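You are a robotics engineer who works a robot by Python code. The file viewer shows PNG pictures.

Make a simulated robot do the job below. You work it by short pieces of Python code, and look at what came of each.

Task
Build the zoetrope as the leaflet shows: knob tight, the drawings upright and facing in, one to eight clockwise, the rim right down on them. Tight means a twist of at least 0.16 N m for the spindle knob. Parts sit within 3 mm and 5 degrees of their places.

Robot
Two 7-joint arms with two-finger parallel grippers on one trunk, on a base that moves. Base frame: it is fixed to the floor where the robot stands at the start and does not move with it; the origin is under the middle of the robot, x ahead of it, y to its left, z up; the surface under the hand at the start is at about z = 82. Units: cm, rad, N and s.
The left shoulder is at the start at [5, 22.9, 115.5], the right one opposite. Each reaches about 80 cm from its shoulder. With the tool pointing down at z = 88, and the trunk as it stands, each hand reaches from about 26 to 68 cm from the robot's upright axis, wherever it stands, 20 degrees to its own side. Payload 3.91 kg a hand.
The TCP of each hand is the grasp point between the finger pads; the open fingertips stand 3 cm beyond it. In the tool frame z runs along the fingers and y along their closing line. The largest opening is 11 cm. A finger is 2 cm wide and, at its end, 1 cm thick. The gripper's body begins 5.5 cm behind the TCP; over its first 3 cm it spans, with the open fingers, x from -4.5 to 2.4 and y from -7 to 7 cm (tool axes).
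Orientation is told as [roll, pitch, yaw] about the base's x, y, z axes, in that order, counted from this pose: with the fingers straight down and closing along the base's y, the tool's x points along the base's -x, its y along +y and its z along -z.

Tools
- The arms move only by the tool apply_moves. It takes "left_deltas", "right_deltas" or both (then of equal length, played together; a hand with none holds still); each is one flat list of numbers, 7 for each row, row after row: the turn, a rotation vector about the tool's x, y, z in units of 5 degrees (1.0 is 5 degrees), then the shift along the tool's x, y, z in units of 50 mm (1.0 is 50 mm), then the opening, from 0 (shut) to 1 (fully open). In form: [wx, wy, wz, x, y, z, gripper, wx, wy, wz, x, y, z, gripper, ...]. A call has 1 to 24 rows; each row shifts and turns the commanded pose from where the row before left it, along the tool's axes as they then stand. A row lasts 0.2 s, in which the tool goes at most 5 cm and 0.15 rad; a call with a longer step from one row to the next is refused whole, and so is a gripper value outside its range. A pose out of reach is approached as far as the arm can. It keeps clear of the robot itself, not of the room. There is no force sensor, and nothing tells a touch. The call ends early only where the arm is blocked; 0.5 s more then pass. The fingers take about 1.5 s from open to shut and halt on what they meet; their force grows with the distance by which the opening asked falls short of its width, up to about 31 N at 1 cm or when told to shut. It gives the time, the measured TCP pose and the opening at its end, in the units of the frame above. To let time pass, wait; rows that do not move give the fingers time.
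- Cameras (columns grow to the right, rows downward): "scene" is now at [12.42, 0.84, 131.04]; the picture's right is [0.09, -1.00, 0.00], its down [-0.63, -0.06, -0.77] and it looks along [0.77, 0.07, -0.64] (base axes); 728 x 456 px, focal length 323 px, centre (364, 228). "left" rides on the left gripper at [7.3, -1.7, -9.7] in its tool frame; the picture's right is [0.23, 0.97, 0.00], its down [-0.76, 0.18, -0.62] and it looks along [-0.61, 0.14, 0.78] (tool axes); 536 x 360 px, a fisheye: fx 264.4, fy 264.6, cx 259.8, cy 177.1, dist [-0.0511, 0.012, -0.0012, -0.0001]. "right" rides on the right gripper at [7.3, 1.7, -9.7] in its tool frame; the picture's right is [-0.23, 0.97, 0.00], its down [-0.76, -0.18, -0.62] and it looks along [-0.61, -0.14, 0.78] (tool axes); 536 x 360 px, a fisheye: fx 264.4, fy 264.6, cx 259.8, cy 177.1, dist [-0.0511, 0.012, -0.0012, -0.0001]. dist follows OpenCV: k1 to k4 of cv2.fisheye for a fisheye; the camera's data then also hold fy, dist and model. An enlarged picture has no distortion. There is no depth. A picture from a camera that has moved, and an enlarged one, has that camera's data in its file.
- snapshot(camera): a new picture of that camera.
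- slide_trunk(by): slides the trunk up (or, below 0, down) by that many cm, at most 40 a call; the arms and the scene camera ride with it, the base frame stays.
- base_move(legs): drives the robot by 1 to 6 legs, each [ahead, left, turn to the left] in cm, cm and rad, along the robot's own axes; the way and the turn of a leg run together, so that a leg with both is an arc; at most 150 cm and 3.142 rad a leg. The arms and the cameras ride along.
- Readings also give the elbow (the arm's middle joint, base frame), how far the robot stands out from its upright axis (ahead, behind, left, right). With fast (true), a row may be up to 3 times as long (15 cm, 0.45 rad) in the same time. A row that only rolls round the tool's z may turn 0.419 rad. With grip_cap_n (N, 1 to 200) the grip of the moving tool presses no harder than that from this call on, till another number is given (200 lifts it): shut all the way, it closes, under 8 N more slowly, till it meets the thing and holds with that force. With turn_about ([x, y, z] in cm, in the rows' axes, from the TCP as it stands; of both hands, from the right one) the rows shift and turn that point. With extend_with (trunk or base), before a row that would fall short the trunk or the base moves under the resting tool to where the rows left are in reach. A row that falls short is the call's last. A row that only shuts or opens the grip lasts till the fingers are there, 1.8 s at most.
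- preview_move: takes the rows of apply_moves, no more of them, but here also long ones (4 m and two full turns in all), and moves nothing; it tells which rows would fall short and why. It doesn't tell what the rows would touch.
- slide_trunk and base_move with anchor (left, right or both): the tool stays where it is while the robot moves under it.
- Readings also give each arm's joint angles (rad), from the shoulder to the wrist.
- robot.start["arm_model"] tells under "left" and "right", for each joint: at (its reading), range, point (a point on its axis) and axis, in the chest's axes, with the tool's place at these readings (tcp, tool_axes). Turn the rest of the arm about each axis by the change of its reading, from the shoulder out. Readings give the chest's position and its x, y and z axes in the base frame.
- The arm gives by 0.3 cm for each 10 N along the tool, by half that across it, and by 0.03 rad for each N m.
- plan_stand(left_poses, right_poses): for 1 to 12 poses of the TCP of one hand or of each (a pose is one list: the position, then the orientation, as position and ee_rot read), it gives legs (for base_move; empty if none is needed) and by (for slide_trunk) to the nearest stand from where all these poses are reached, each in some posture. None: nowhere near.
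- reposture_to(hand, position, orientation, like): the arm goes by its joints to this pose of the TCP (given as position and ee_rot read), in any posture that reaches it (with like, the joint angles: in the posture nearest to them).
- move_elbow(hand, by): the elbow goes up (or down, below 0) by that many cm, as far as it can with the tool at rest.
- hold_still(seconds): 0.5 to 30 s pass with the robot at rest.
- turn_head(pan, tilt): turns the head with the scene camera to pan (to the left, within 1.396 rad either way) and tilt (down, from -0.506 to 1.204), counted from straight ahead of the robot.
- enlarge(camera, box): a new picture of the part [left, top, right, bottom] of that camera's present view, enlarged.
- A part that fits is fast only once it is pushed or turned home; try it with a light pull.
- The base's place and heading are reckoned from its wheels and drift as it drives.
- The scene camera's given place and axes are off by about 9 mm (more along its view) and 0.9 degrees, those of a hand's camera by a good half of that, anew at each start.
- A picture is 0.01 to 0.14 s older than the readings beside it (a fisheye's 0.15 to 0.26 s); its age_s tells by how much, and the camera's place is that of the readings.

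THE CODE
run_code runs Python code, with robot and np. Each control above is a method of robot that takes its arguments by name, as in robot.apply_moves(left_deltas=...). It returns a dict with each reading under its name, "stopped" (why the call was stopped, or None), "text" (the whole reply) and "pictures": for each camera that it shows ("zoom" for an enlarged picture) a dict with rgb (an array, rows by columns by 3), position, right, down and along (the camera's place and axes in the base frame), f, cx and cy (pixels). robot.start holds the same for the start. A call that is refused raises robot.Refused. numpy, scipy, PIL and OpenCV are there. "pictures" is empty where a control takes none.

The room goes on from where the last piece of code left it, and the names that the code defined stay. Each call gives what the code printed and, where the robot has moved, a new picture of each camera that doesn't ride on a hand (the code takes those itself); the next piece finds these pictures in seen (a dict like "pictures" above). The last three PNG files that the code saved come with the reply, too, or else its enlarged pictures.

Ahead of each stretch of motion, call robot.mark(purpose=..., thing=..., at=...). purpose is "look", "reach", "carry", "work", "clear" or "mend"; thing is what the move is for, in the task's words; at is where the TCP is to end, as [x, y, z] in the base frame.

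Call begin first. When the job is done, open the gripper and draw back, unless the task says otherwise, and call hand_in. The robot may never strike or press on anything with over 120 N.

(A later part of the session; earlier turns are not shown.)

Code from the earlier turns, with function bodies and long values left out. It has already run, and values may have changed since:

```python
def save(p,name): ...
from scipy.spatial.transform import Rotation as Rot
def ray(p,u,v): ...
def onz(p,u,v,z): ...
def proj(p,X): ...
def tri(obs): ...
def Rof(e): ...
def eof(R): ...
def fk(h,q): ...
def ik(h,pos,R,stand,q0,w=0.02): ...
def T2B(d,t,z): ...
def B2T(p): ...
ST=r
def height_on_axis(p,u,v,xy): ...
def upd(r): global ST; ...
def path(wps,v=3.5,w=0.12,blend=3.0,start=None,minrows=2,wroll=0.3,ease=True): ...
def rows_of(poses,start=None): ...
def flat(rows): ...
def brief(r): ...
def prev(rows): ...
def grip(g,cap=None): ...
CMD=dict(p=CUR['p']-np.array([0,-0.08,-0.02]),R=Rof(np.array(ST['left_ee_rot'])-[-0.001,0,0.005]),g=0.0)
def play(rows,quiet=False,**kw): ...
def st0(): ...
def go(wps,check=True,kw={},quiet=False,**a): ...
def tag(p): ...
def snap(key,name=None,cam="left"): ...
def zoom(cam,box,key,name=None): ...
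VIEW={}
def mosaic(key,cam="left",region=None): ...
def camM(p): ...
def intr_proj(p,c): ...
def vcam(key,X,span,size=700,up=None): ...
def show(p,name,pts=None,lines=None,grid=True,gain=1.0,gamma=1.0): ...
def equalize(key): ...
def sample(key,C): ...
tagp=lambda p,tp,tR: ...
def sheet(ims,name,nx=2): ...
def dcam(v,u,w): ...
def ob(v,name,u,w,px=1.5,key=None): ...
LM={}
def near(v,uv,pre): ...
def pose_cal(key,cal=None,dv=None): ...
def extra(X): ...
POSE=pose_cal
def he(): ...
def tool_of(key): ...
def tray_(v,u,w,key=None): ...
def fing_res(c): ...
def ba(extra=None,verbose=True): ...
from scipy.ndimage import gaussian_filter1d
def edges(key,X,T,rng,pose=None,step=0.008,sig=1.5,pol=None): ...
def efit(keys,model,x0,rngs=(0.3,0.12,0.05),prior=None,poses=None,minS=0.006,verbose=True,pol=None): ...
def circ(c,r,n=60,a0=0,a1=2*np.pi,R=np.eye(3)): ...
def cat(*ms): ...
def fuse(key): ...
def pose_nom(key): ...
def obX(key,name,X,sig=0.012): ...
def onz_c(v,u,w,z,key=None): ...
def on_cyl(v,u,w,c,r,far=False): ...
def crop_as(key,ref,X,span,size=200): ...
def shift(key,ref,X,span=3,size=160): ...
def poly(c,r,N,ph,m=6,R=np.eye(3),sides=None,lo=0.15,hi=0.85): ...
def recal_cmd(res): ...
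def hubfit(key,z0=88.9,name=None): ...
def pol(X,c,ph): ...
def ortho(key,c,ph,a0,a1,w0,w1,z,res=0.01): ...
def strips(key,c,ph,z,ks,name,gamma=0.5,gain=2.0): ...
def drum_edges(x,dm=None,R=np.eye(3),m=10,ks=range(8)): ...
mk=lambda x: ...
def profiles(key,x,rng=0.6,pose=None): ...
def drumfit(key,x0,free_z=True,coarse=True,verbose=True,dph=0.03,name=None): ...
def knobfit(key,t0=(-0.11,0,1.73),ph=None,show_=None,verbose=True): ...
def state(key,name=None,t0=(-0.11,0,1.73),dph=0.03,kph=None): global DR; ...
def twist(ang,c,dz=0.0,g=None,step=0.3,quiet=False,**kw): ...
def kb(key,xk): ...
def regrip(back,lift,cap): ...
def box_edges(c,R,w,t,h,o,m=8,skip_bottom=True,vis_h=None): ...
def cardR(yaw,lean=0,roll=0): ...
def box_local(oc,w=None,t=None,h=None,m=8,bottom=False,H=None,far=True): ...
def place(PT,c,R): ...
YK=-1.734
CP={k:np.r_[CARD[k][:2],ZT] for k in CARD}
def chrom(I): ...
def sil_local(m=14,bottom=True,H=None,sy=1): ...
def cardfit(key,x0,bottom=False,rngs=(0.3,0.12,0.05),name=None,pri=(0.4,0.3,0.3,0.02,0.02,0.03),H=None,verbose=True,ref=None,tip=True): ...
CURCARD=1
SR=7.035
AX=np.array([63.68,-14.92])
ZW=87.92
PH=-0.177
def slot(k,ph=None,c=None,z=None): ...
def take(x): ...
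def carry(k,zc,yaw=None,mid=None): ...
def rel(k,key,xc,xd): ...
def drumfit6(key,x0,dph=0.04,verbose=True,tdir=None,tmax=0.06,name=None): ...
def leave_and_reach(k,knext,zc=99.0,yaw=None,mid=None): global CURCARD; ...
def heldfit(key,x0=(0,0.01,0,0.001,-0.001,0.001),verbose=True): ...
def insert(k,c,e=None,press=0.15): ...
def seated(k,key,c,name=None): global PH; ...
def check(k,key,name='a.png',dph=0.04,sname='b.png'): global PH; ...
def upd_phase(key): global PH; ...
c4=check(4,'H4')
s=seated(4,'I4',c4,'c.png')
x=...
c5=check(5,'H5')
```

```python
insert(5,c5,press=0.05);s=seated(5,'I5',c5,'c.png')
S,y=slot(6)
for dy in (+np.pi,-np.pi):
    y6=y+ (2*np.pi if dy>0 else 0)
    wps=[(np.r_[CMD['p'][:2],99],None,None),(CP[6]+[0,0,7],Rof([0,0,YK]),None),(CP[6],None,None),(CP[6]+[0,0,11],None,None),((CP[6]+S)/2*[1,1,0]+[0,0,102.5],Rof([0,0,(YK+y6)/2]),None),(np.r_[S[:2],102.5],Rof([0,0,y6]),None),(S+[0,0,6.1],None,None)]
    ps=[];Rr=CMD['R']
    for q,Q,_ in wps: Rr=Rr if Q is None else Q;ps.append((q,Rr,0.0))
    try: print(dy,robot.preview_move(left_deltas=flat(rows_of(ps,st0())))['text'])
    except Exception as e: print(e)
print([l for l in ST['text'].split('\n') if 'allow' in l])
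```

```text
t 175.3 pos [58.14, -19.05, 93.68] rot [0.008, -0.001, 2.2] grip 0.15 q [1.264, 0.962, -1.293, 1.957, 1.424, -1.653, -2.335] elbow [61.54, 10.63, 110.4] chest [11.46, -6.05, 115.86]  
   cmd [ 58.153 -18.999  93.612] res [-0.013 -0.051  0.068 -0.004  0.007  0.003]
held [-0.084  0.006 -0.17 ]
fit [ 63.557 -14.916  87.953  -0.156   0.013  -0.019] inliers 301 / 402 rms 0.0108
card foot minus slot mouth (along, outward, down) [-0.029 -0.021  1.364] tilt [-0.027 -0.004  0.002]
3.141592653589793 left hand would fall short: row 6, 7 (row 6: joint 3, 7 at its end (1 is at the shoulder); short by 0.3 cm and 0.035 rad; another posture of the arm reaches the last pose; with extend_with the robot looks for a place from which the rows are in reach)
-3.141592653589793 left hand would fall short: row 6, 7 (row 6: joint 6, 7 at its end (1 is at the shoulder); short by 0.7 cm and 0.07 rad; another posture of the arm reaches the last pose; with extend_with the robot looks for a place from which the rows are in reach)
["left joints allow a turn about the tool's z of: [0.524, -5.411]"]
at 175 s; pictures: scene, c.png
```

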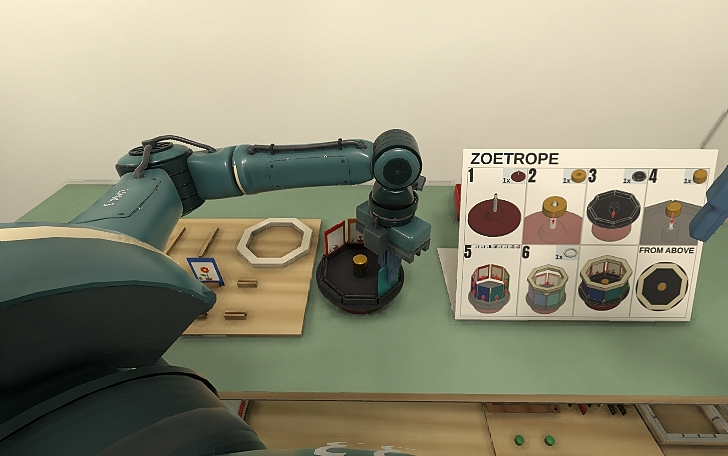

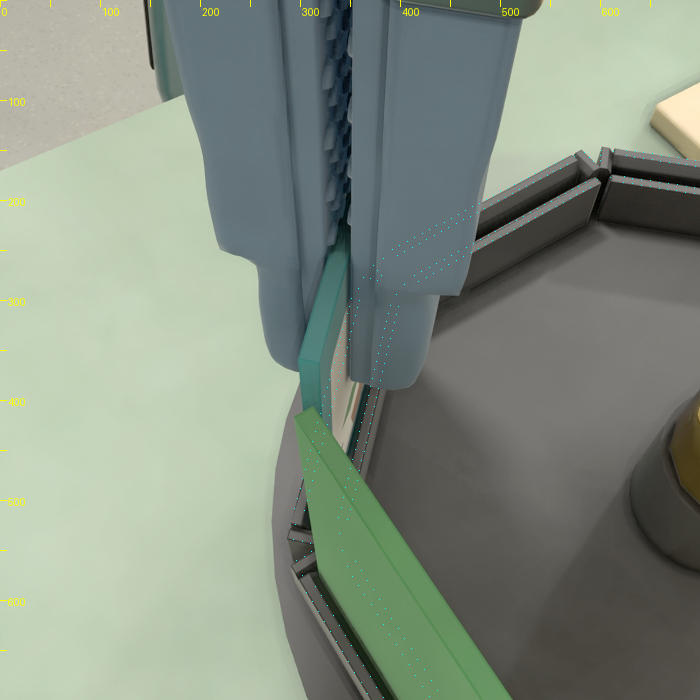

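```python
def slot(k,ph=None,c=None,z=None):
    ph=(PH if ph is None else ph)+np.pi/4*(2-k);c=AX if c is None else c
    return np.r_[np.array(c[:2])+SR*np.array([np.cos(ph),np.sin(ph)]),ZW if z is None else z],ph-np.pi/2+(np.pi if k==6 else 0)
def leave_and_reach(k,knext,zc=99.0,yaw=None,mid=None):
    global CURCARD
    robot.mark(purpose="clear",thing=f"drawing {k}",at=[float(v) for v in CMD['p']+[0,0,5]])
    grip(0.17);p0=CMD['p'];y0=eof(CMD['R'])[2];y=YK if yaw is None else yaw;Rn=Rof([0,0,y]);dy=(y-y0+np.pi)%(2*np.pi)-np.pi if mid is None else mid
    robot.mark(purpose="reach",thing=f"drawing {knext}",at=[float(v) for v in CP[knext]])
    a=np.r_[p0[:2],zc];b=CP[knext]+[0,0,7.0];W_=[]
    for u in (1/3,2/3):
        m=a+(b-a)*u;m[2]=zc+0.3;W_.append((m,Rof([0,0,y0+dy*u]),0.2))
    go([(a,None,0.17,2.5)]+W_+[(b,Rn,0.2),(CP[knext],Rn,0.2,2.0)],v=4,w=0.145,blend=1.0)
    CURCARD=knext;key=f'P{knext}';mosaic(key,region=[170,0,350,230]);mosaic('S'+key,'scene',region=[290,180,420,330])
    p,R=tool_of(key);x=cardfit(key,np.r_[R.T@(CP[knext]-p),0,0,0],name='a.png')
    show(vcam('S'+key,[*AX,89.5],21),'b.png',gamma=0.7)
    return x
y0=eof(CMD['R'])[2];dy=(YK+np.pi-y0)%(2*np.pi);print(dy)
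if s['ok']: x=leave_and_reach(5,6,yaw=YK+np.pi,mid=dy)
```

```text
5.49338075790008
t 176.0 pos [58.22, -18.94, 93.56] rot [-0.005, -0.003, 2.202] grip 1.89 q [1.265, 0.96, -1.297, 1.957, 1.415, -1.66, -2.332] elbow [61.54, 10.63, 110.4] chest [11.49, -6.03, 115.86]  
   cmd [ 58.153 -18.999  93.612] res [ 0.067  0.059 -0.052  0.005 -0.002  0.005]
t 186.4 pos [68.7, 14.18, 90.2] rot [0.003, -0.002, 1.411] grip 2.14 q [1.173, 1.89, -1.491, 1.899, 1.593, -1.253, 2.204] elbow [47.35, 33.02, 118.74] chest [11.45, -5.92, 115.54]  
   cmd [68.714 14.145 90.16 ] res [-0.014  0.035  0.04   0.002  0.003  0.003]
card in tool [ 0.021  0.099 -0.025  0.005  0.005  0.002] inl 64 / 64 rms 0.0007
at 186 s; pictures: scene, a.png, b.png
```

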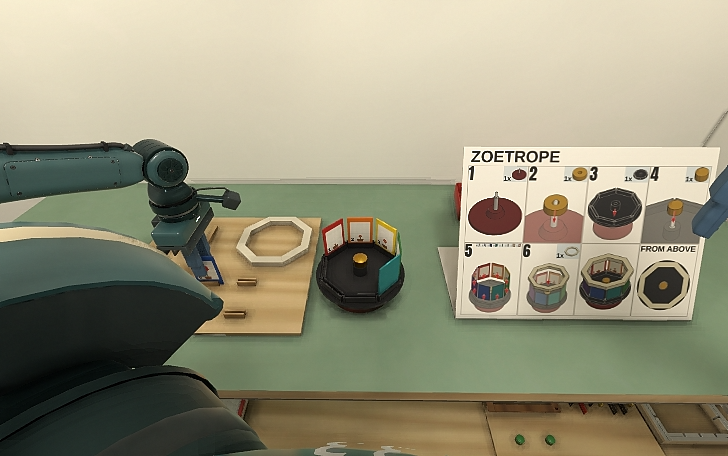

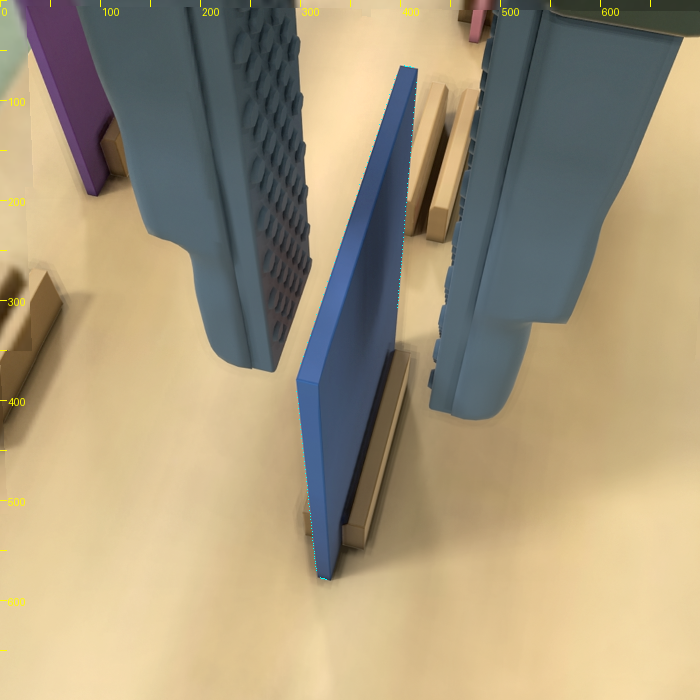

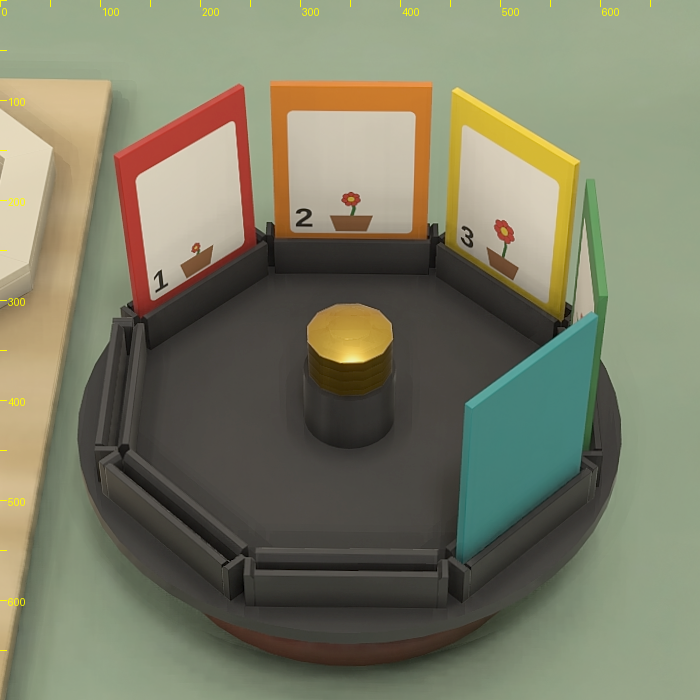

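```python
upd_phase('SP6');take(x)
y0=eof(CMD['R'])[2];dy=slot(6)[1]-y0;dy=(dy+2*np.pi)%(2*np.pi)-2*np.pi;print(dy)
carry(6,102.6,mid=dy)
c6=check(6,'H6')
```

```text
fit [ 63.857 -14.919  87.886  -0.153   0.001   0.003] inliers 287 / 402 rms 0.011
t 187.6 pos [68.39, 14.15, 90.26] rot [0.003, -0.002, 1.411] grip 0.16 q [1.171, 1.894, -1.491, 1.904, 1.593, -1.251, 2.204] elbow [47.26, 33.34, 118.57] chest [11.45, -5.92, 115.54]  
   cmd [68.613 14.141 90.185] res [-0.223  0.009  0.075  0.002  0.003  0.006]
-3.128623809228829
t 194.8 pos [56.71, -14.03, 96.17] rot [-0.002, 0.004, -1.728] grip 0.16 q [1.237, 1.115, -1.203, 2.136, 1.485, -1.709, 0.047] elbow [60.86, 15.6, 111.31] chest [11.59, -6.07, 115.69]  
   cmd [ 56.727 -13.85   96.12 ] res [-0.017 -0.18   0.05   0.004  0.001 -0.005]
held [-0.012  0.01  -0.093]
fit [ 63.73  -14.975  87.743  -0.152   0.002   0.002] inliers 298 / 402 rms 0.0101
card foot minus slot (along, outward, down) [-0.129 -0.056 -0.999] tilt [-0.001  0.001  0.005]
at 195 s; pictures: scene, a.png, b.png
```

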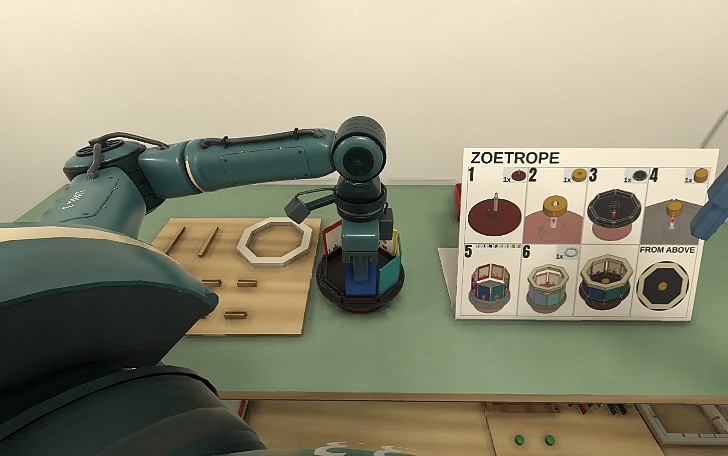

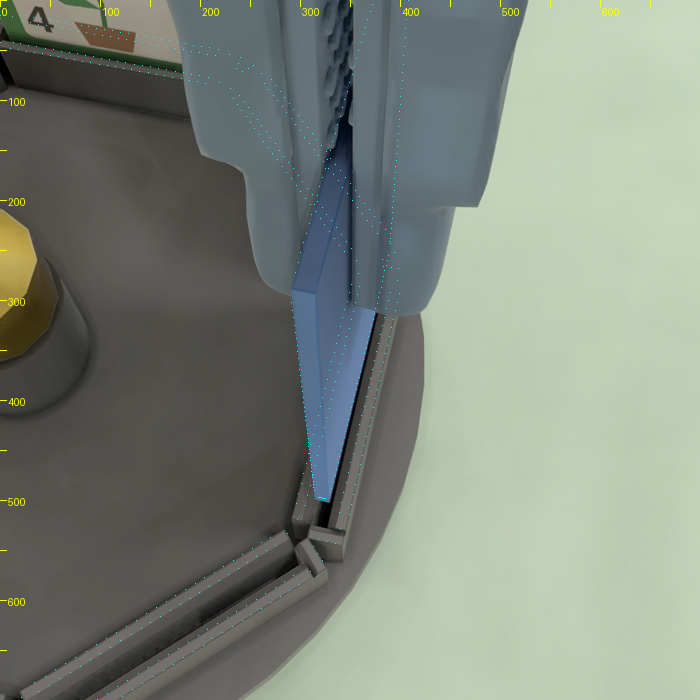

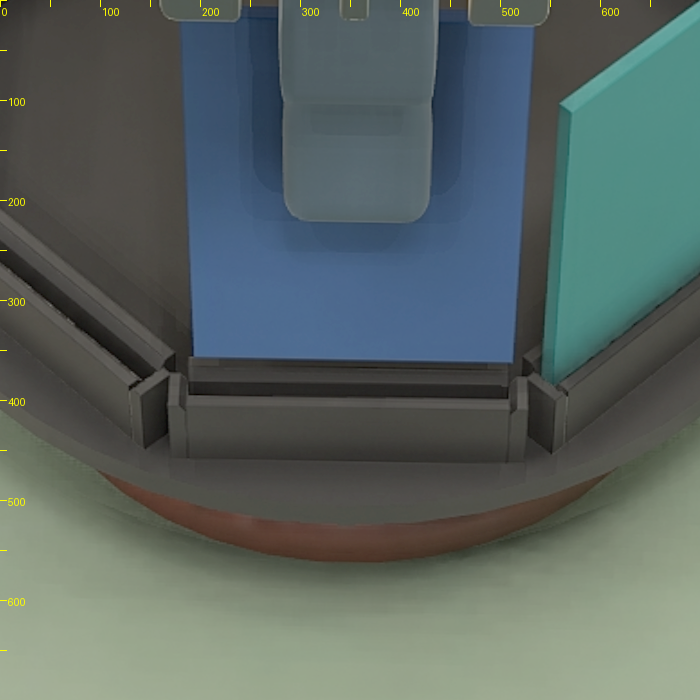

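```python
insert(6,c6,e=[-0.10,-0.056,-1.0],press=0.05);s=seated(6,'I6',c6,'c.png')
if s['ok']: x=leave_and_reach(6,7)
```

```text
t 196.6 pos [56.77, -13.87, 93.92] rot [0.0, -0.001, -1.722] grip 0.16 q [1.185, 1.131, -1.223, 2.14, 1.431, -1.651, 0.037] elbow [60.55, 16.41, 110.55] chest [11.56, -6.08, 115.7]  
   cmd [ 56.797 -13.76   93.69 ] res [-0.027 -0.11   0.23  -0.001  0.    -0.004]
held [-0.003  0.013 -0.103]
fit [ 63.658 -15.052  88.223  -0.158  -0.012  -0.051] inliers 250 / 402 rms 0.0124
card foot minus slot mouth (along, outward, down) [ 0.072 -0.054  1.332] tilt [ 0.053 -0.001 -0.006]
t 197.3 pos [56.77, -13.66, 93.69] rot [0.0, -0.001, -1.722] grip 1.86 q [1.182, 1.131, -1.225, 2.14, 1.428, -1.649, 0.037] elbow [60.26, 15.8, 110.42] chest [11.58, -6.07, 115.69]  
   cmd [ 56.797 -13.76   93.69 ] res [-0.027  0.1    0.    -0.001  0.    -0.004]
t 201.4 pos [62.49, 22.59, 90.1] rot [0.003, 0.002, -1.732] grip 2.28 q [1.281, 2.208, -1.66, 2.033, 1.581, -1.203, -1.133] elbow [38.32, 36.73, 119.9] chest [11.51, -5.95, 115.15]  
   cmd [62.457 22.508 90.16 ] res [ 0.033  0.082 -0.06   0.001 -0.003  0.002]
card in tool [-0.103 -0.186 -0.261  0.002  0.     0.001] inl 63 / 64 rms 0.001
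at 201 s; pictures: scene, c.png, a.png, b.png
```

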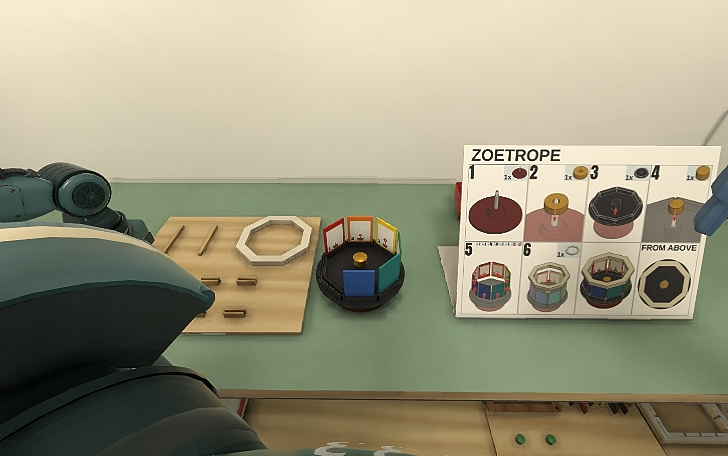

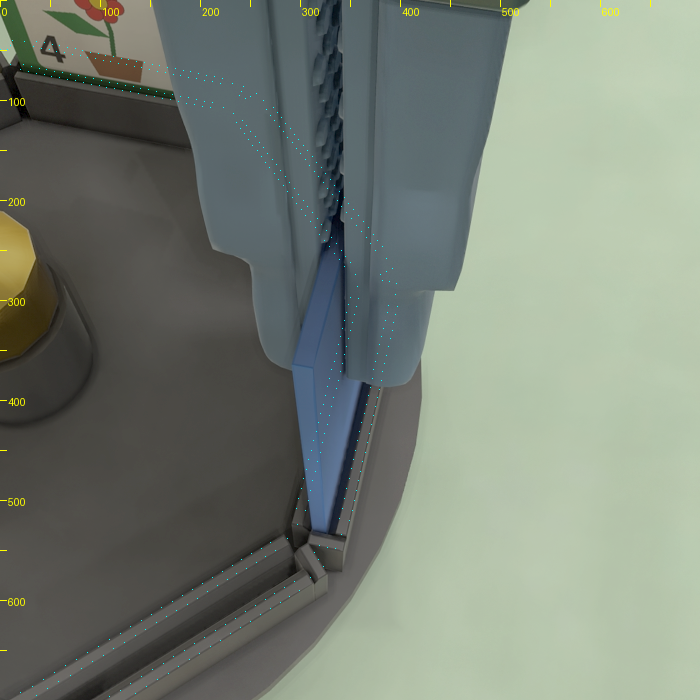

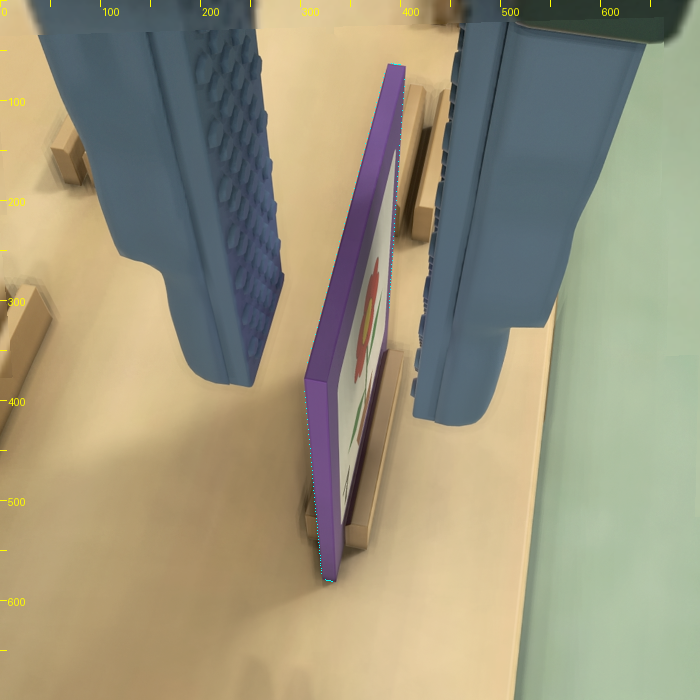

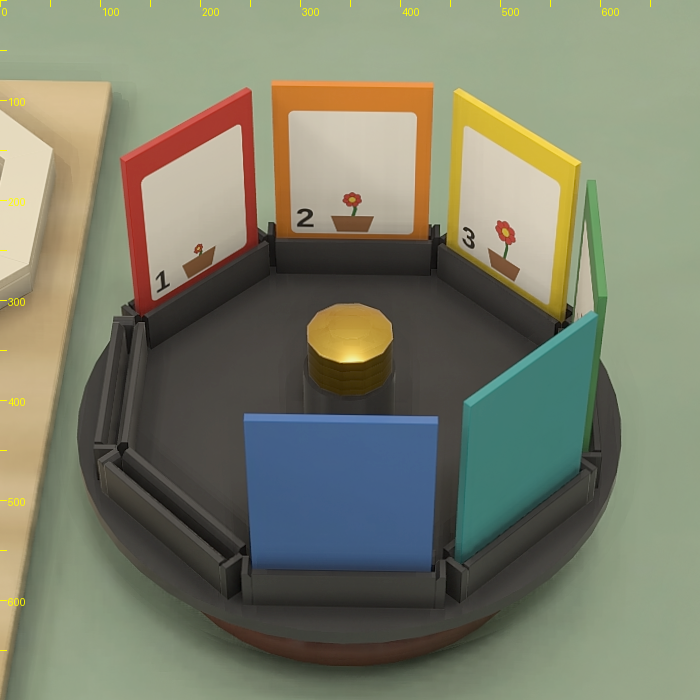

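```python
INS=[1,2,3,4,5,6]
def visible(key,X,x,cards):
    o,M=POSE(key);keep=np.ones(len(X),bool)
    for k in cards:
        a=x[3]+np.pi/4*(2-k);u=np.array([np.cos(a),np.sin(a),0]);w=np.array([-u[1],u[0],0]);c=np.array(x[:3])+SR*u
        for dr in (-0.2,0,0.2):
            den=(X-o)@u;s=((c+dr*u-o)@u)/np.where(abs(den)>1e-9,den,1e-9);Y=o+(X-o)*s[:,None]-c
            keep&=~((s>0)&(s<1)&(abs(Y@w)<2.65)&(Y[:,2]>0.1)&(Y[:,2]<6.4))
    if VIEW[key]['cam']=='left':
        p,R=tool_of(key);hp=he()[0];Q=(X-p)@R;g=VIEW[key]['full']['gw']/2
        for s in np.linspace(0.1,1.0,70):
            Y=hp+(Q-hp)*s;keep&=~((abs(Y[:,0])<1.15)&(Y[:,2]<3.15)&(abs(Y[:,1])>g-0.15)&(abs(Y[:,1])<g+2.2));keep&=~((Y[:,0]<2.5)&(Y[:,2]<-5.3)&(abs(Y[:,1])<7.2))
    return keep
def drumfit6(key,x0,dph=0.04,verbose=True,tdir=None,tmax=0.05,name=None,cards=None):
    x=np.r_[np.array(x0[:4],float),0,0];keep=visible(key,drum_edges(x)[0],x,INS if cards is None else cards)
    def mod(y,k=0):
        P,T=drum_edges(y,R=Rot.from_rotvec([y[4],y[5],0]).as_matrix());return P[keep],T[keep]
    c,nn,s,g,o,M=profiles(key,x);c,nn,g=c[keep],nn[keep],g[keep];i=np.arange(len(c));dist=np.linalg.norm(c,axis=1)
    def off(y):
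        c2=(mod(y)[0]-o)@M;return (c2*nn).sum(1)*dist/np.linalg.norm(c2,axis=1)
    J=np.stack([(off(x+np.eye(6)[k]*1e-3)-off(x))/1e-3 for k in range(6)],1);g2=gaussian_filter1d(g,1.5,axis=1);gr=np.arange(-0.3,0.301,0.05)
    G4=np.array(np.meshgrid(gr,gr,gr,np.arange(-dph,dph+1e-9,0.008))).reshape(4,-1).T;B4=(G4@J[:,:4].T-s[0])/0.015;best=(-1,None)
    for tl in (np.arange(-0.01,tmax+1e-9,0.01) if tdir is not None else [0]):
        w=tl*np.array([-np.sin(tdir or 0),np.cos(tdir or 0)]);idx=np.clip(np.round(B4+(J[:,4:]@w)/0.015).astype(int),0,len(s)-1);sc=g2[i[None],idx].sum(1)
        if sc.max()>best[0]: best=(sc.max(),np.r_[G4[sc.argmax()],w])
    x=x+best[1];x1=x.copy()
    y=efit(key,mod,x,rngs=(0.06,0.05,0.04),minS=0.002,verbose=verbose,prior=lambda y:(y[4:]-x1[4:])/(0.01 if tdir is not None else 0.002))
    if name: show(vcam(key,y[:3],19),name,gamma=0.55,lines=[mod(y)[0]])
    return y
xd=drumfit6('I6',[*AX,ZW,PH],tdir=PH+np.pi);print(rel(6,'I6',s['xc'],xd)[:2])
upd_phase('SP7');take(x)
carry(7,102.6)
c7=check(7,'H7')
```

```text
fit [ 63.658 -15.056  88.052  -0.16   -0.003  -0.023] inliers 189 / 208 rms 0.0084
(array([ 0.049, -0.008,  1.371]), array([ 0.023, -0.006, -0.009]))
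fit [ 63.839 -14.913  87.912  -0.161   0.002   0.002] inliers 224 / 243 rms 0.0099
t 202.7 pos [62.34, 22.55, 90.37] rot [0.003, 0.003, -1.74] grip 0.19 q [1.278, 2.218, -1.653, 2.046, 1.583, -1.208, -1.138] elbow [38.03, 36.74, 120.05] chest [11.5, -5.94, 115.18]  
   cmd [62.257 22.436 90.421] res [ 0.083  0.114 -0.051  0.002 -0.003 -0.005]
t 208.9 pos [59.57, -9.27, 96.14] rot [-0.003, 0.002, 0.62] grip 0.19 q [0.998, 1.272, -0.946, 2.152, 1.477, -1.717, 2.224] elbow [58.61, 20.6, 111.1] chest [11.57, -6.05, 115.69]  
   cmd [59.566 -9.213 96.12 ] res [ 0.004 -0.057  0.02  -0.004 -0.    -0.005]
held [0.014 0.011 0.145]
fit [ 63.703 -14.922  87.916  -0.159  -0.001   0.   ] inliers 188 / 205 rms 0.0101
card foot minus slot (along, outward, down) [ 0.053  0.025 -0.614] tilt [ 0.003 -0.001  0.008]
at 209 s; pictures: scene, a.png, b.png
```

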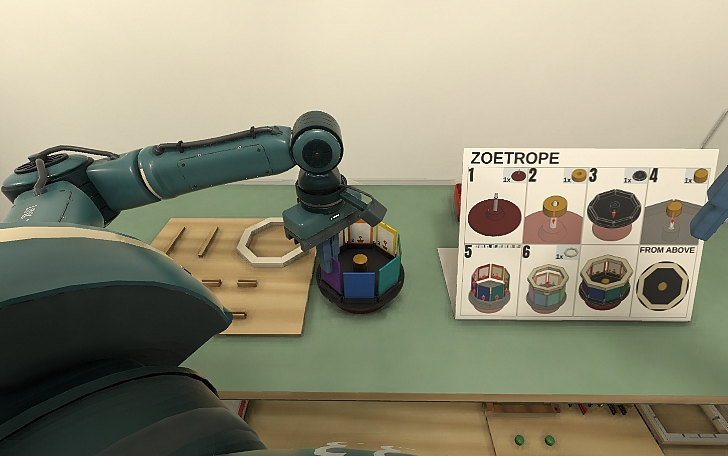

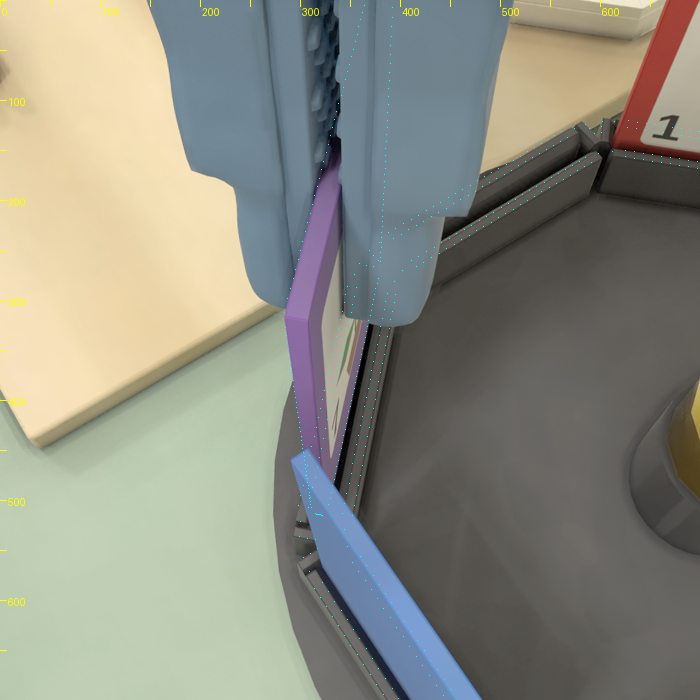

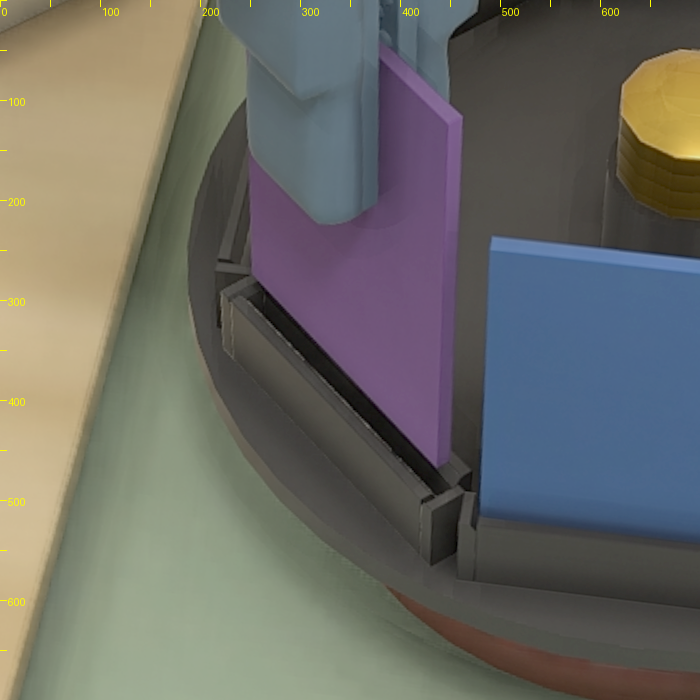

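```python
insert(7,c7,press=0.08);INS.append(7);s=seated(7,'I7',c7,'c.png')
if s['ok']: x=leave_and_reach(7,8)
```

```text
t 210.4 pos [59.57, -9.18, 94.11] rot [-0.007, 0.001, 0.629] grip 0.19 q [0.955, 1.279, -0.967, 2.154, 1.433, -1.663, 2.225] elbow [58.58, 20.56, 110.54] chest [11.57, -6.06, 115.69]  
   cmd [59.624 -9.203 94.046] res [-0.054  0.023  0.064 -0.006 -0.003 -0.003]
held [0.022 0.011 0.167]
fit [ 63.633 -14.882  87.987  -0.159  -0.003  -0.006] inliers 163 / 185 rms 0.0097
card foot minus slot mouth (along, outward, down) [-0.018  0.044  1.396] tilt [0.    0.002 0.001]
t 211.3 pos [59.58, -9.15, 94.01] rot [0.001, -0.006, 0.629] grip 1.89 q [0.956, 1.272, -0.972, 2.15, 1.428, -1.672, 2.229] elbow [58.14, 20.76, 110.43] chest [11.57, -6.05, 115.69]  
   cmd [59.624 -9.203 94.046] res [-0.044  0.053 -0.036  0.004 -0.004 -0.003]
t 216.6 pos [71.02, 28.38, 90.33] rot [-0.003, 0.001, -1.738] grip 2.17 q [1.112, 2.026, -1.564, 1.578, 1.778, -1.171, -1.445] elbow [43.94, 34.7, 120.47] chest [11.5, -6.0, 115.35]  
   cmd [71.051 28.425 90.16 ] res [-0.031 -0.045  0.17   0.001  0.003 -0.004]
card in tool [-0.104 -0.17   0.021 -0.003  0.    -0.005] inl 60 / 64 rms 0.0016
at 217 s; pictures: scene, c.png, a.png, b.png
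```

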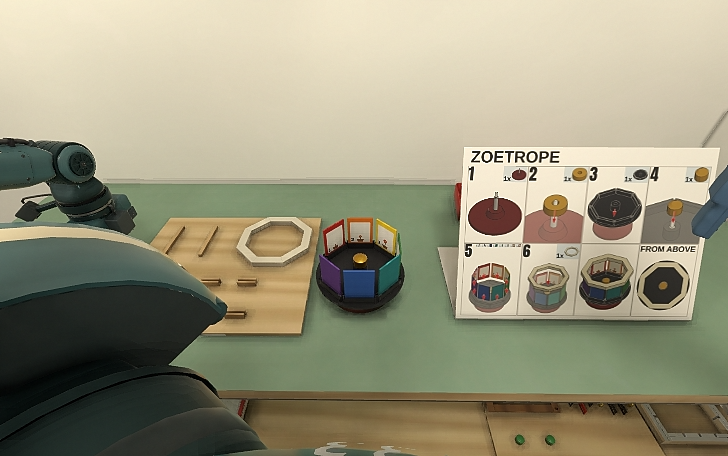

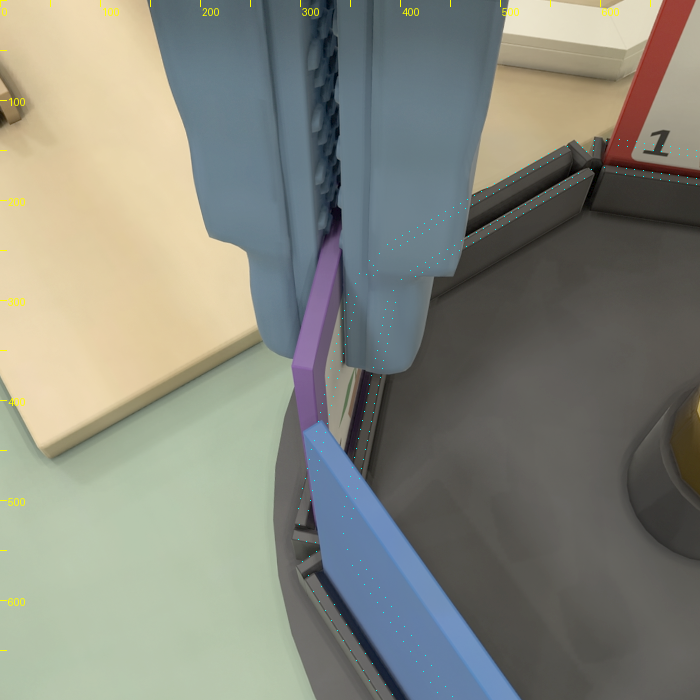

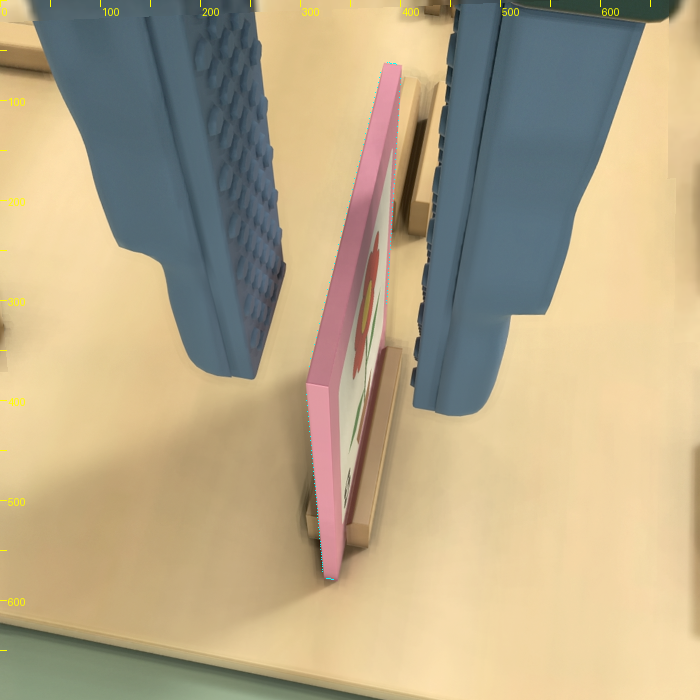

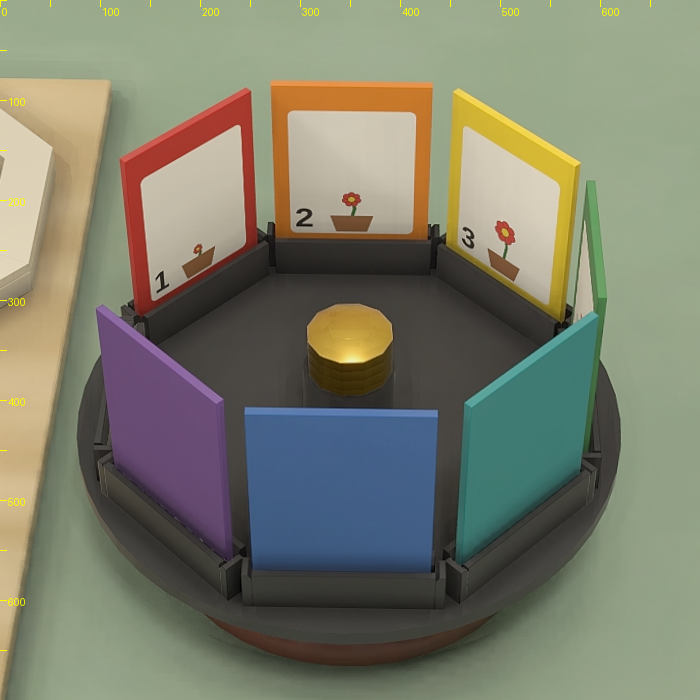

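```python
upd_phase('SP8');take(x)
carry(8,102.6)
c8=check(8,'H8')
```

```text
fit [ 63.833 -14.895  87.885  -0.161   0.      0.001] inliers 154 / 184 rms 0.0104
t 217.8 pos [70.97, 28.29, 90.12] rot [-0.003, 0.0, -1.73] grip 0.16 q [1.11, 2.028, -1.567, 1.587, 1.778, -1.164, -1.431] elbow [43.84, 34.54, 120.92] chest [11.5, -6.0, 115.35]  
   cmd [70.867 28.351 90.139] res [ 0.103 -0.061 -0.019  0.     0.003 -0.001]
t 222.3 pos [64.81, -7.76, 96.2] rot [0.002, 0.002, -0.16] grip 0.16 q [0.918, 1.278, -0.831, 1.986, 1.452, -1.742, 1.253] elbow [58.26, 21.33, 110.25] chest [11.65, -5.98, 115.57]  
   cmd [64.805 -7.976 96.12 ] res [0.005 0.216 0.08  0.002 0.002 0.001]
held [ 0.003  0.014 -0.057]
fit [ 63.644 -14.958  87.717  -0.16   -0.002   0.002] inliers 184 / 198 rms 0.0102
card foot minus slot (along, outward, down) [ 0.001  0.142 -1.037] tilt [-0.002 -0.001  0.003]
at 222 s; pictures: scene, a.png, b.png
```

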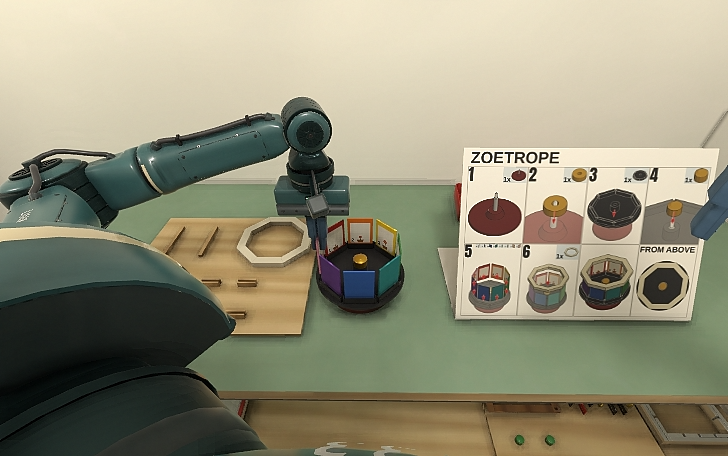

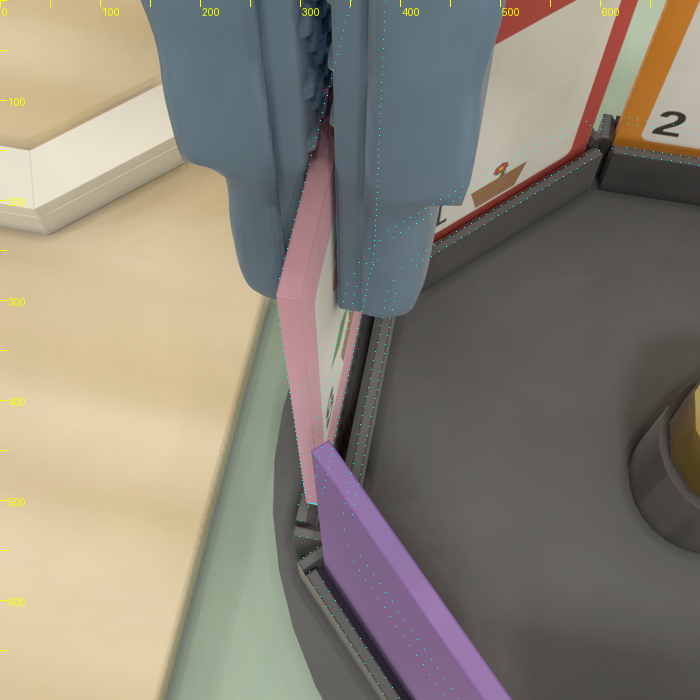

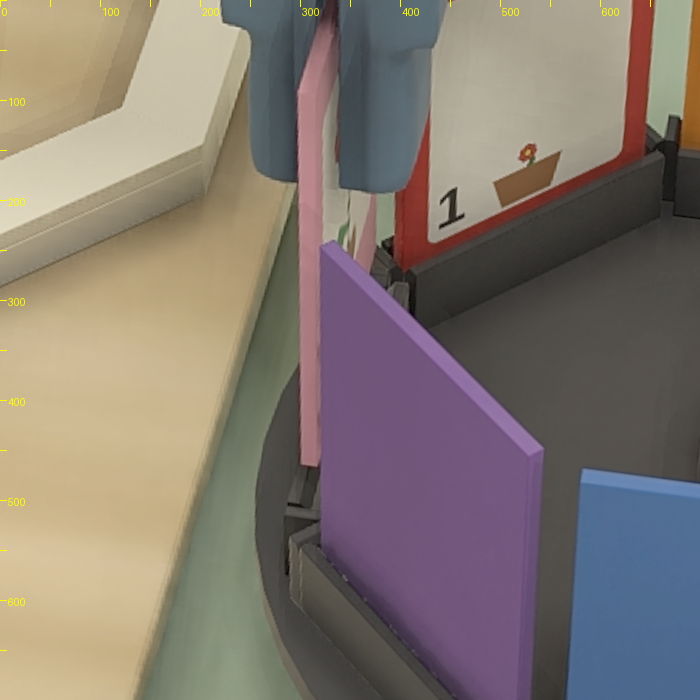

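```python
insert(8,c8,press=0.0);INS.append(8);s=seated(8,'I8',c8,'c.png')
ro=np.array([LM[f'ro{k}'] for k in range(8)]);ri=np.array([LM[f'ri{k}'] for k in range(8)]);rc=ro.mean(0)
Ro=np.linalg.norm(ro-rc,axis=1).mean();Ri=np.linalg.norm(ri-rc,axis=1).mean();rph=np.angle(np.exp(8j*np.arctan2(*(ro-rc)[:,1::-1].T)).mean())/8-np.pi/8
print(rc,Ro,Ri,'apothems',Ro*np.cos(np.pi/8),Ri*np.cos(np.pi/8),rph)
for k in ('A1','F0','H8'):
    try: efit(k,lambda x,k:cat(poly(np.r_[x[:2],rc[2]],x[3],8,x[2]+np.pi/8,m=10),poly(np.r_[x[:2],rc[2]],x[4],8,x[2]+np.pi/8,m=10)),[*rc[:2],rph,Ro,Ri],rngs=(0.2,0.1,0.05))
    except Exception as e: print(e)
v=vcam('A0',LM['ro3']+[0,0,-0.5],7);show(v,'a.png',pts=[LM['ro3']-[0,0,z] for z in (0,0.5,1.0,1.4)])
```

```text
t 224.1 pos [64.81, -8.08, 93.84] rot [0.002, 0.002, -0.16] grip 0.16 q [0.871, 1.271, -0.853, 1.979, 1.412, -1.684, 1.251] elbow [58.04, 21.0, 109.67] chest [11.61, -5.97, 115.58]  
   cmd [64.784 -8.116 93.703] res [ 0.026  0.036  0.137  0.002  0.002 -0.002]
held [-0.003  0.012 -0.066]
fit [ 63.794 -15.036  88.053  -0.167  -0.026   0.021] inliers 111 / 176 rms 0.0123
card foot minus slot mouth (along, outward, down) [0.244 0.06  1.463] tilt [-0.029 -0.017 -0.005]
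[79.41   2.174 84.122] 8.467835599061837 6.607317266932283 apothems 7.823259994643682 6.10436518772715 -0.16504869078586376
fit [79.458  2.177 -0.163  8.486  6.637] inliers 160 / 160 rms 0.01
fit [79.362  2.334 -0.162  8.474  6.623] inliers 114 / 160 rms 0.0073
fit [79.144  2.027 -0.164  8.405  6.574] inliers 117 / 160 rms 0.0062
at 224 s; pictures: scene, c.png, a.png
```

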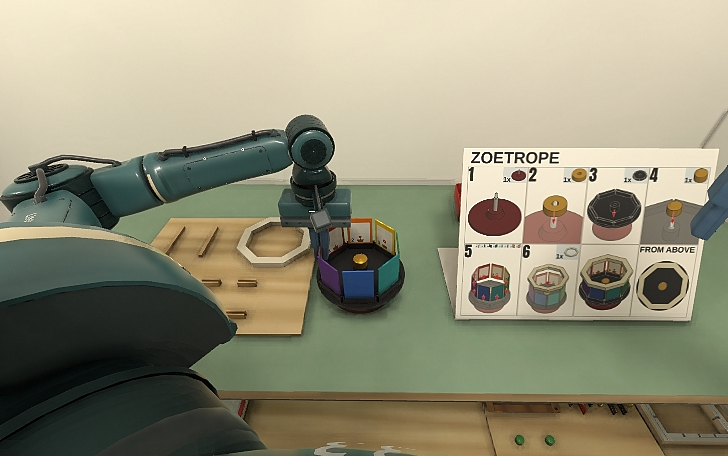

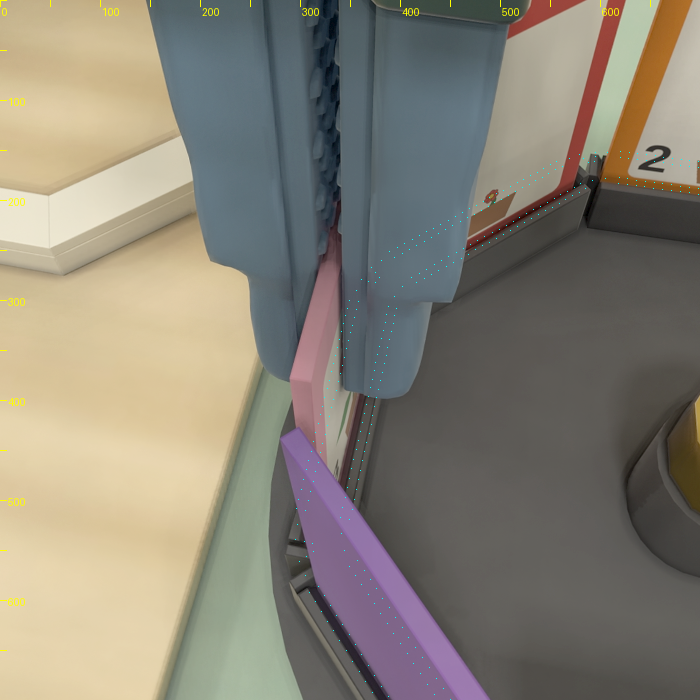

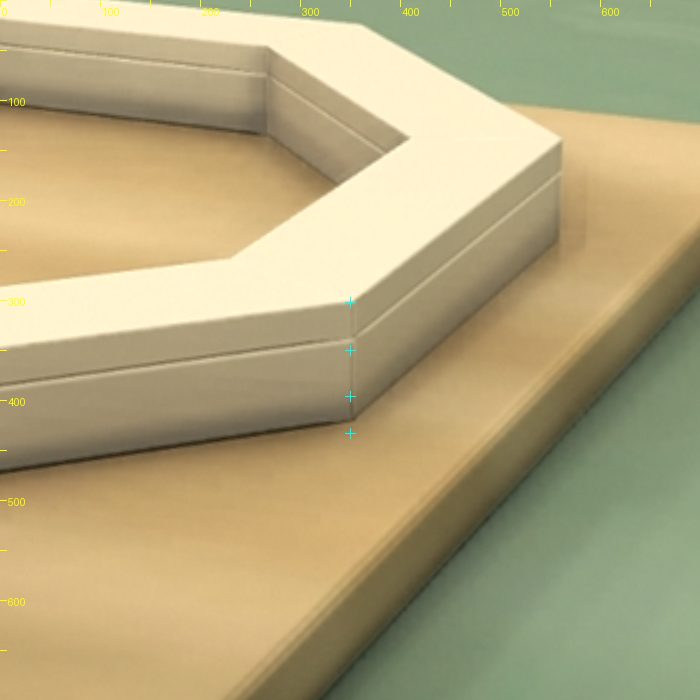

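```python
mosaic('SI8','scene',region=[290,200,420,330]);show(vcam('SI8',slot(8)[0]+[0,0,2],11),'a.png',gamma=0.6)
for t_ in (0.03,):
    xd=drumfit6('I8',[63.64,-14.96,87.9,-0.16],dph=0.01,tdir=-0.16+np.pi/2,tmax=t_,name='b.png');print(rel(8,'I8',s['xc'],xd)[:2])
PH=-0.16
```

```text
fit [ 63.805 -15.018  88.206  -0.169  -0.016   0.009] inliers 107 / 176 rms 0.0126
(array([0.277, 0.024, 1.699]), array([-0.017, -0.007, -0.007]))
at 224 s; pictures: a.png, b.png
```

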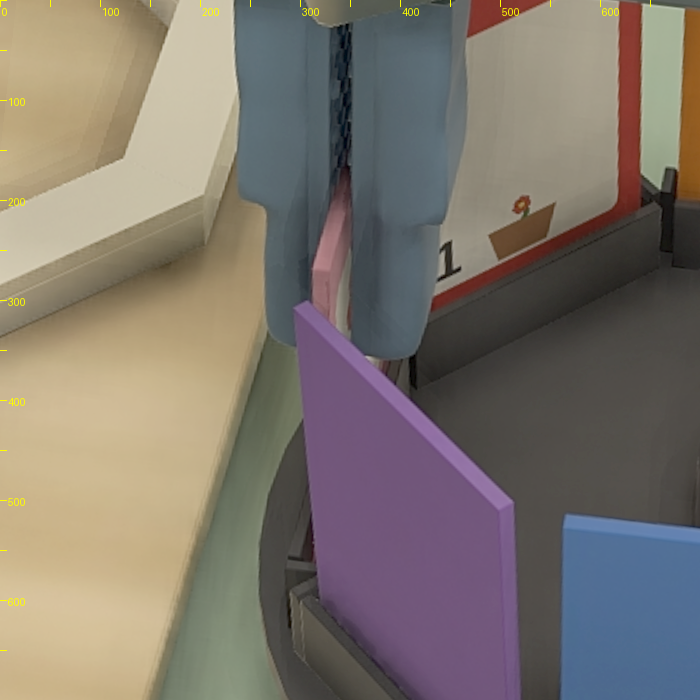

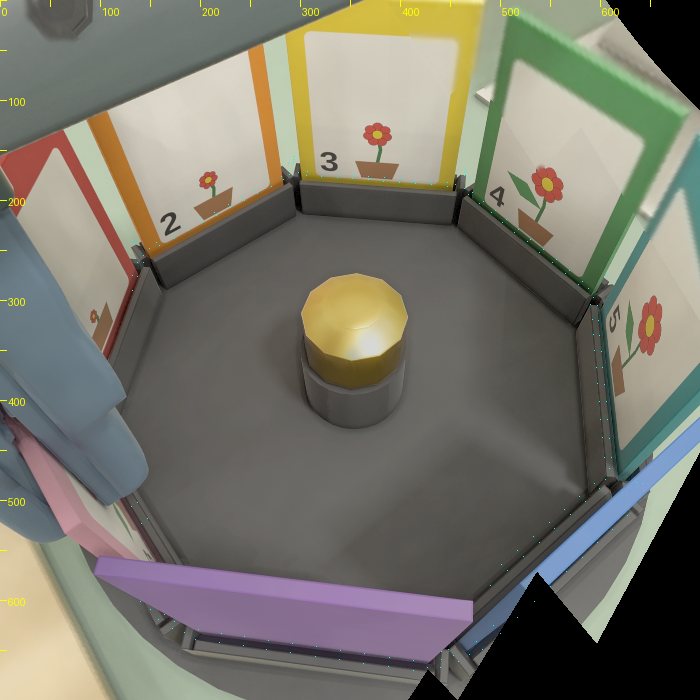

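```python
robot.mark(purpose="clear",thing="drawing 8",at=[float(v) for v in CMD['p']+[0,0,5]])
grip(0.17)
rph=-0.163;RA=6.97;rc=np.array([79.42,2.2,84.12]);az=rph+np.pi/2;gp=rc+RA*np.array([np.cos(az),np.sin(az),0]);gp[2]=85.95;Rr=Rof([0,0,rph])
robot.mark(purpose="reach",thing="rim",at=[float(v) for v in gp])
p0=CMD['p']
go([(np.r_[p0[:2],99.0],None,0.17,2.5),(np.r_[(p0[:2]*0.6+gp[:2]*0.4),99.0],Rr,0.3),(gp+[0,0,5],Rr,0.33),(gp,Rr,0.33,1.8)],v=4,blend=1.5)
mosaic('R0',region=[0,0,400,260]);mosaic('SR0','scene',region=[290,180,420,330])
RO,RI=8.475,6.622
def rim_edges(x,m=10,R=None):
    Rt=Rot.from_rotvec([x[4],x[5],0]).as_matrix();return cat(poly(x[:3],RO,8,x[3]+np.pi/8,m=m,R=Rt),poly(x[:3],RI,8,x[3]+np.pi/8,m=m,R=Rt))
def rimfit(key,x0,name=None,rngs=(0.25,0.12,0.05),tp=0.02):
    x0=np.array(x0,float);keep=visible(key,rim_edges(x0)[0],x0,[])
    mod=lambda x,k:[a[keep] for a in rim_edges(x)]
    x=efit(key,mod,x0,rngs=rngs,prior=lambda x:(x[4:]-x0[4:])/tp,minS=0.004)
    if name: show(vcam(key,x[:3],21),name,lines=[rim_edges(x,30)[0]])
    return x
xr=rimfit('R0',[*rc,rph,0,0],'a.png');p,R=tool_of('R0');print('rim centre in tool',R.T@(xr[:3]-p))
vs=vcam('SR0',[*AX,90],21);show(vs,'b.png',gamma=0.7)
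```

```text
t 224.9 pos [64.72, -8.04, 93.55] rot [0.002, 0.002, -0.16] grip 1.87 q [0.869, 1.271, -0.855, 1.979, 1.41, -1.682, 1.251] elbow [58.05, 21.06, 109.78] chest [11.65, -5.98, 115.57]  
   cmd [64.784 -8.116 93.703] res [-0.064  0.076 -0.153  0.002  0.002 -0.002]
t 228.1 pos [80.65, 9.14, 86.07] rot [0.005, 0.001, -0.164] grip 3.66 q [0.672, 1.429, -0.88, 1.325, 1.51, -1.351, 0.482] elbow [56.07, 24.93, 111.68] chest [11.65, -5.98, 115.57]  
   cmd [80.551  9.078 85.95 ] res [ 0.099  0.062  0.12   0.005  0.    -0.001]
fit [79.471  2.228 84.039 -0.161  0.001 -0.   ] inliers 122 / 132 rms 0.0052
rim centre in tool [-0.001 -7.035  1.984]
at 228 s; pictures: scene, a.png, b.png
```

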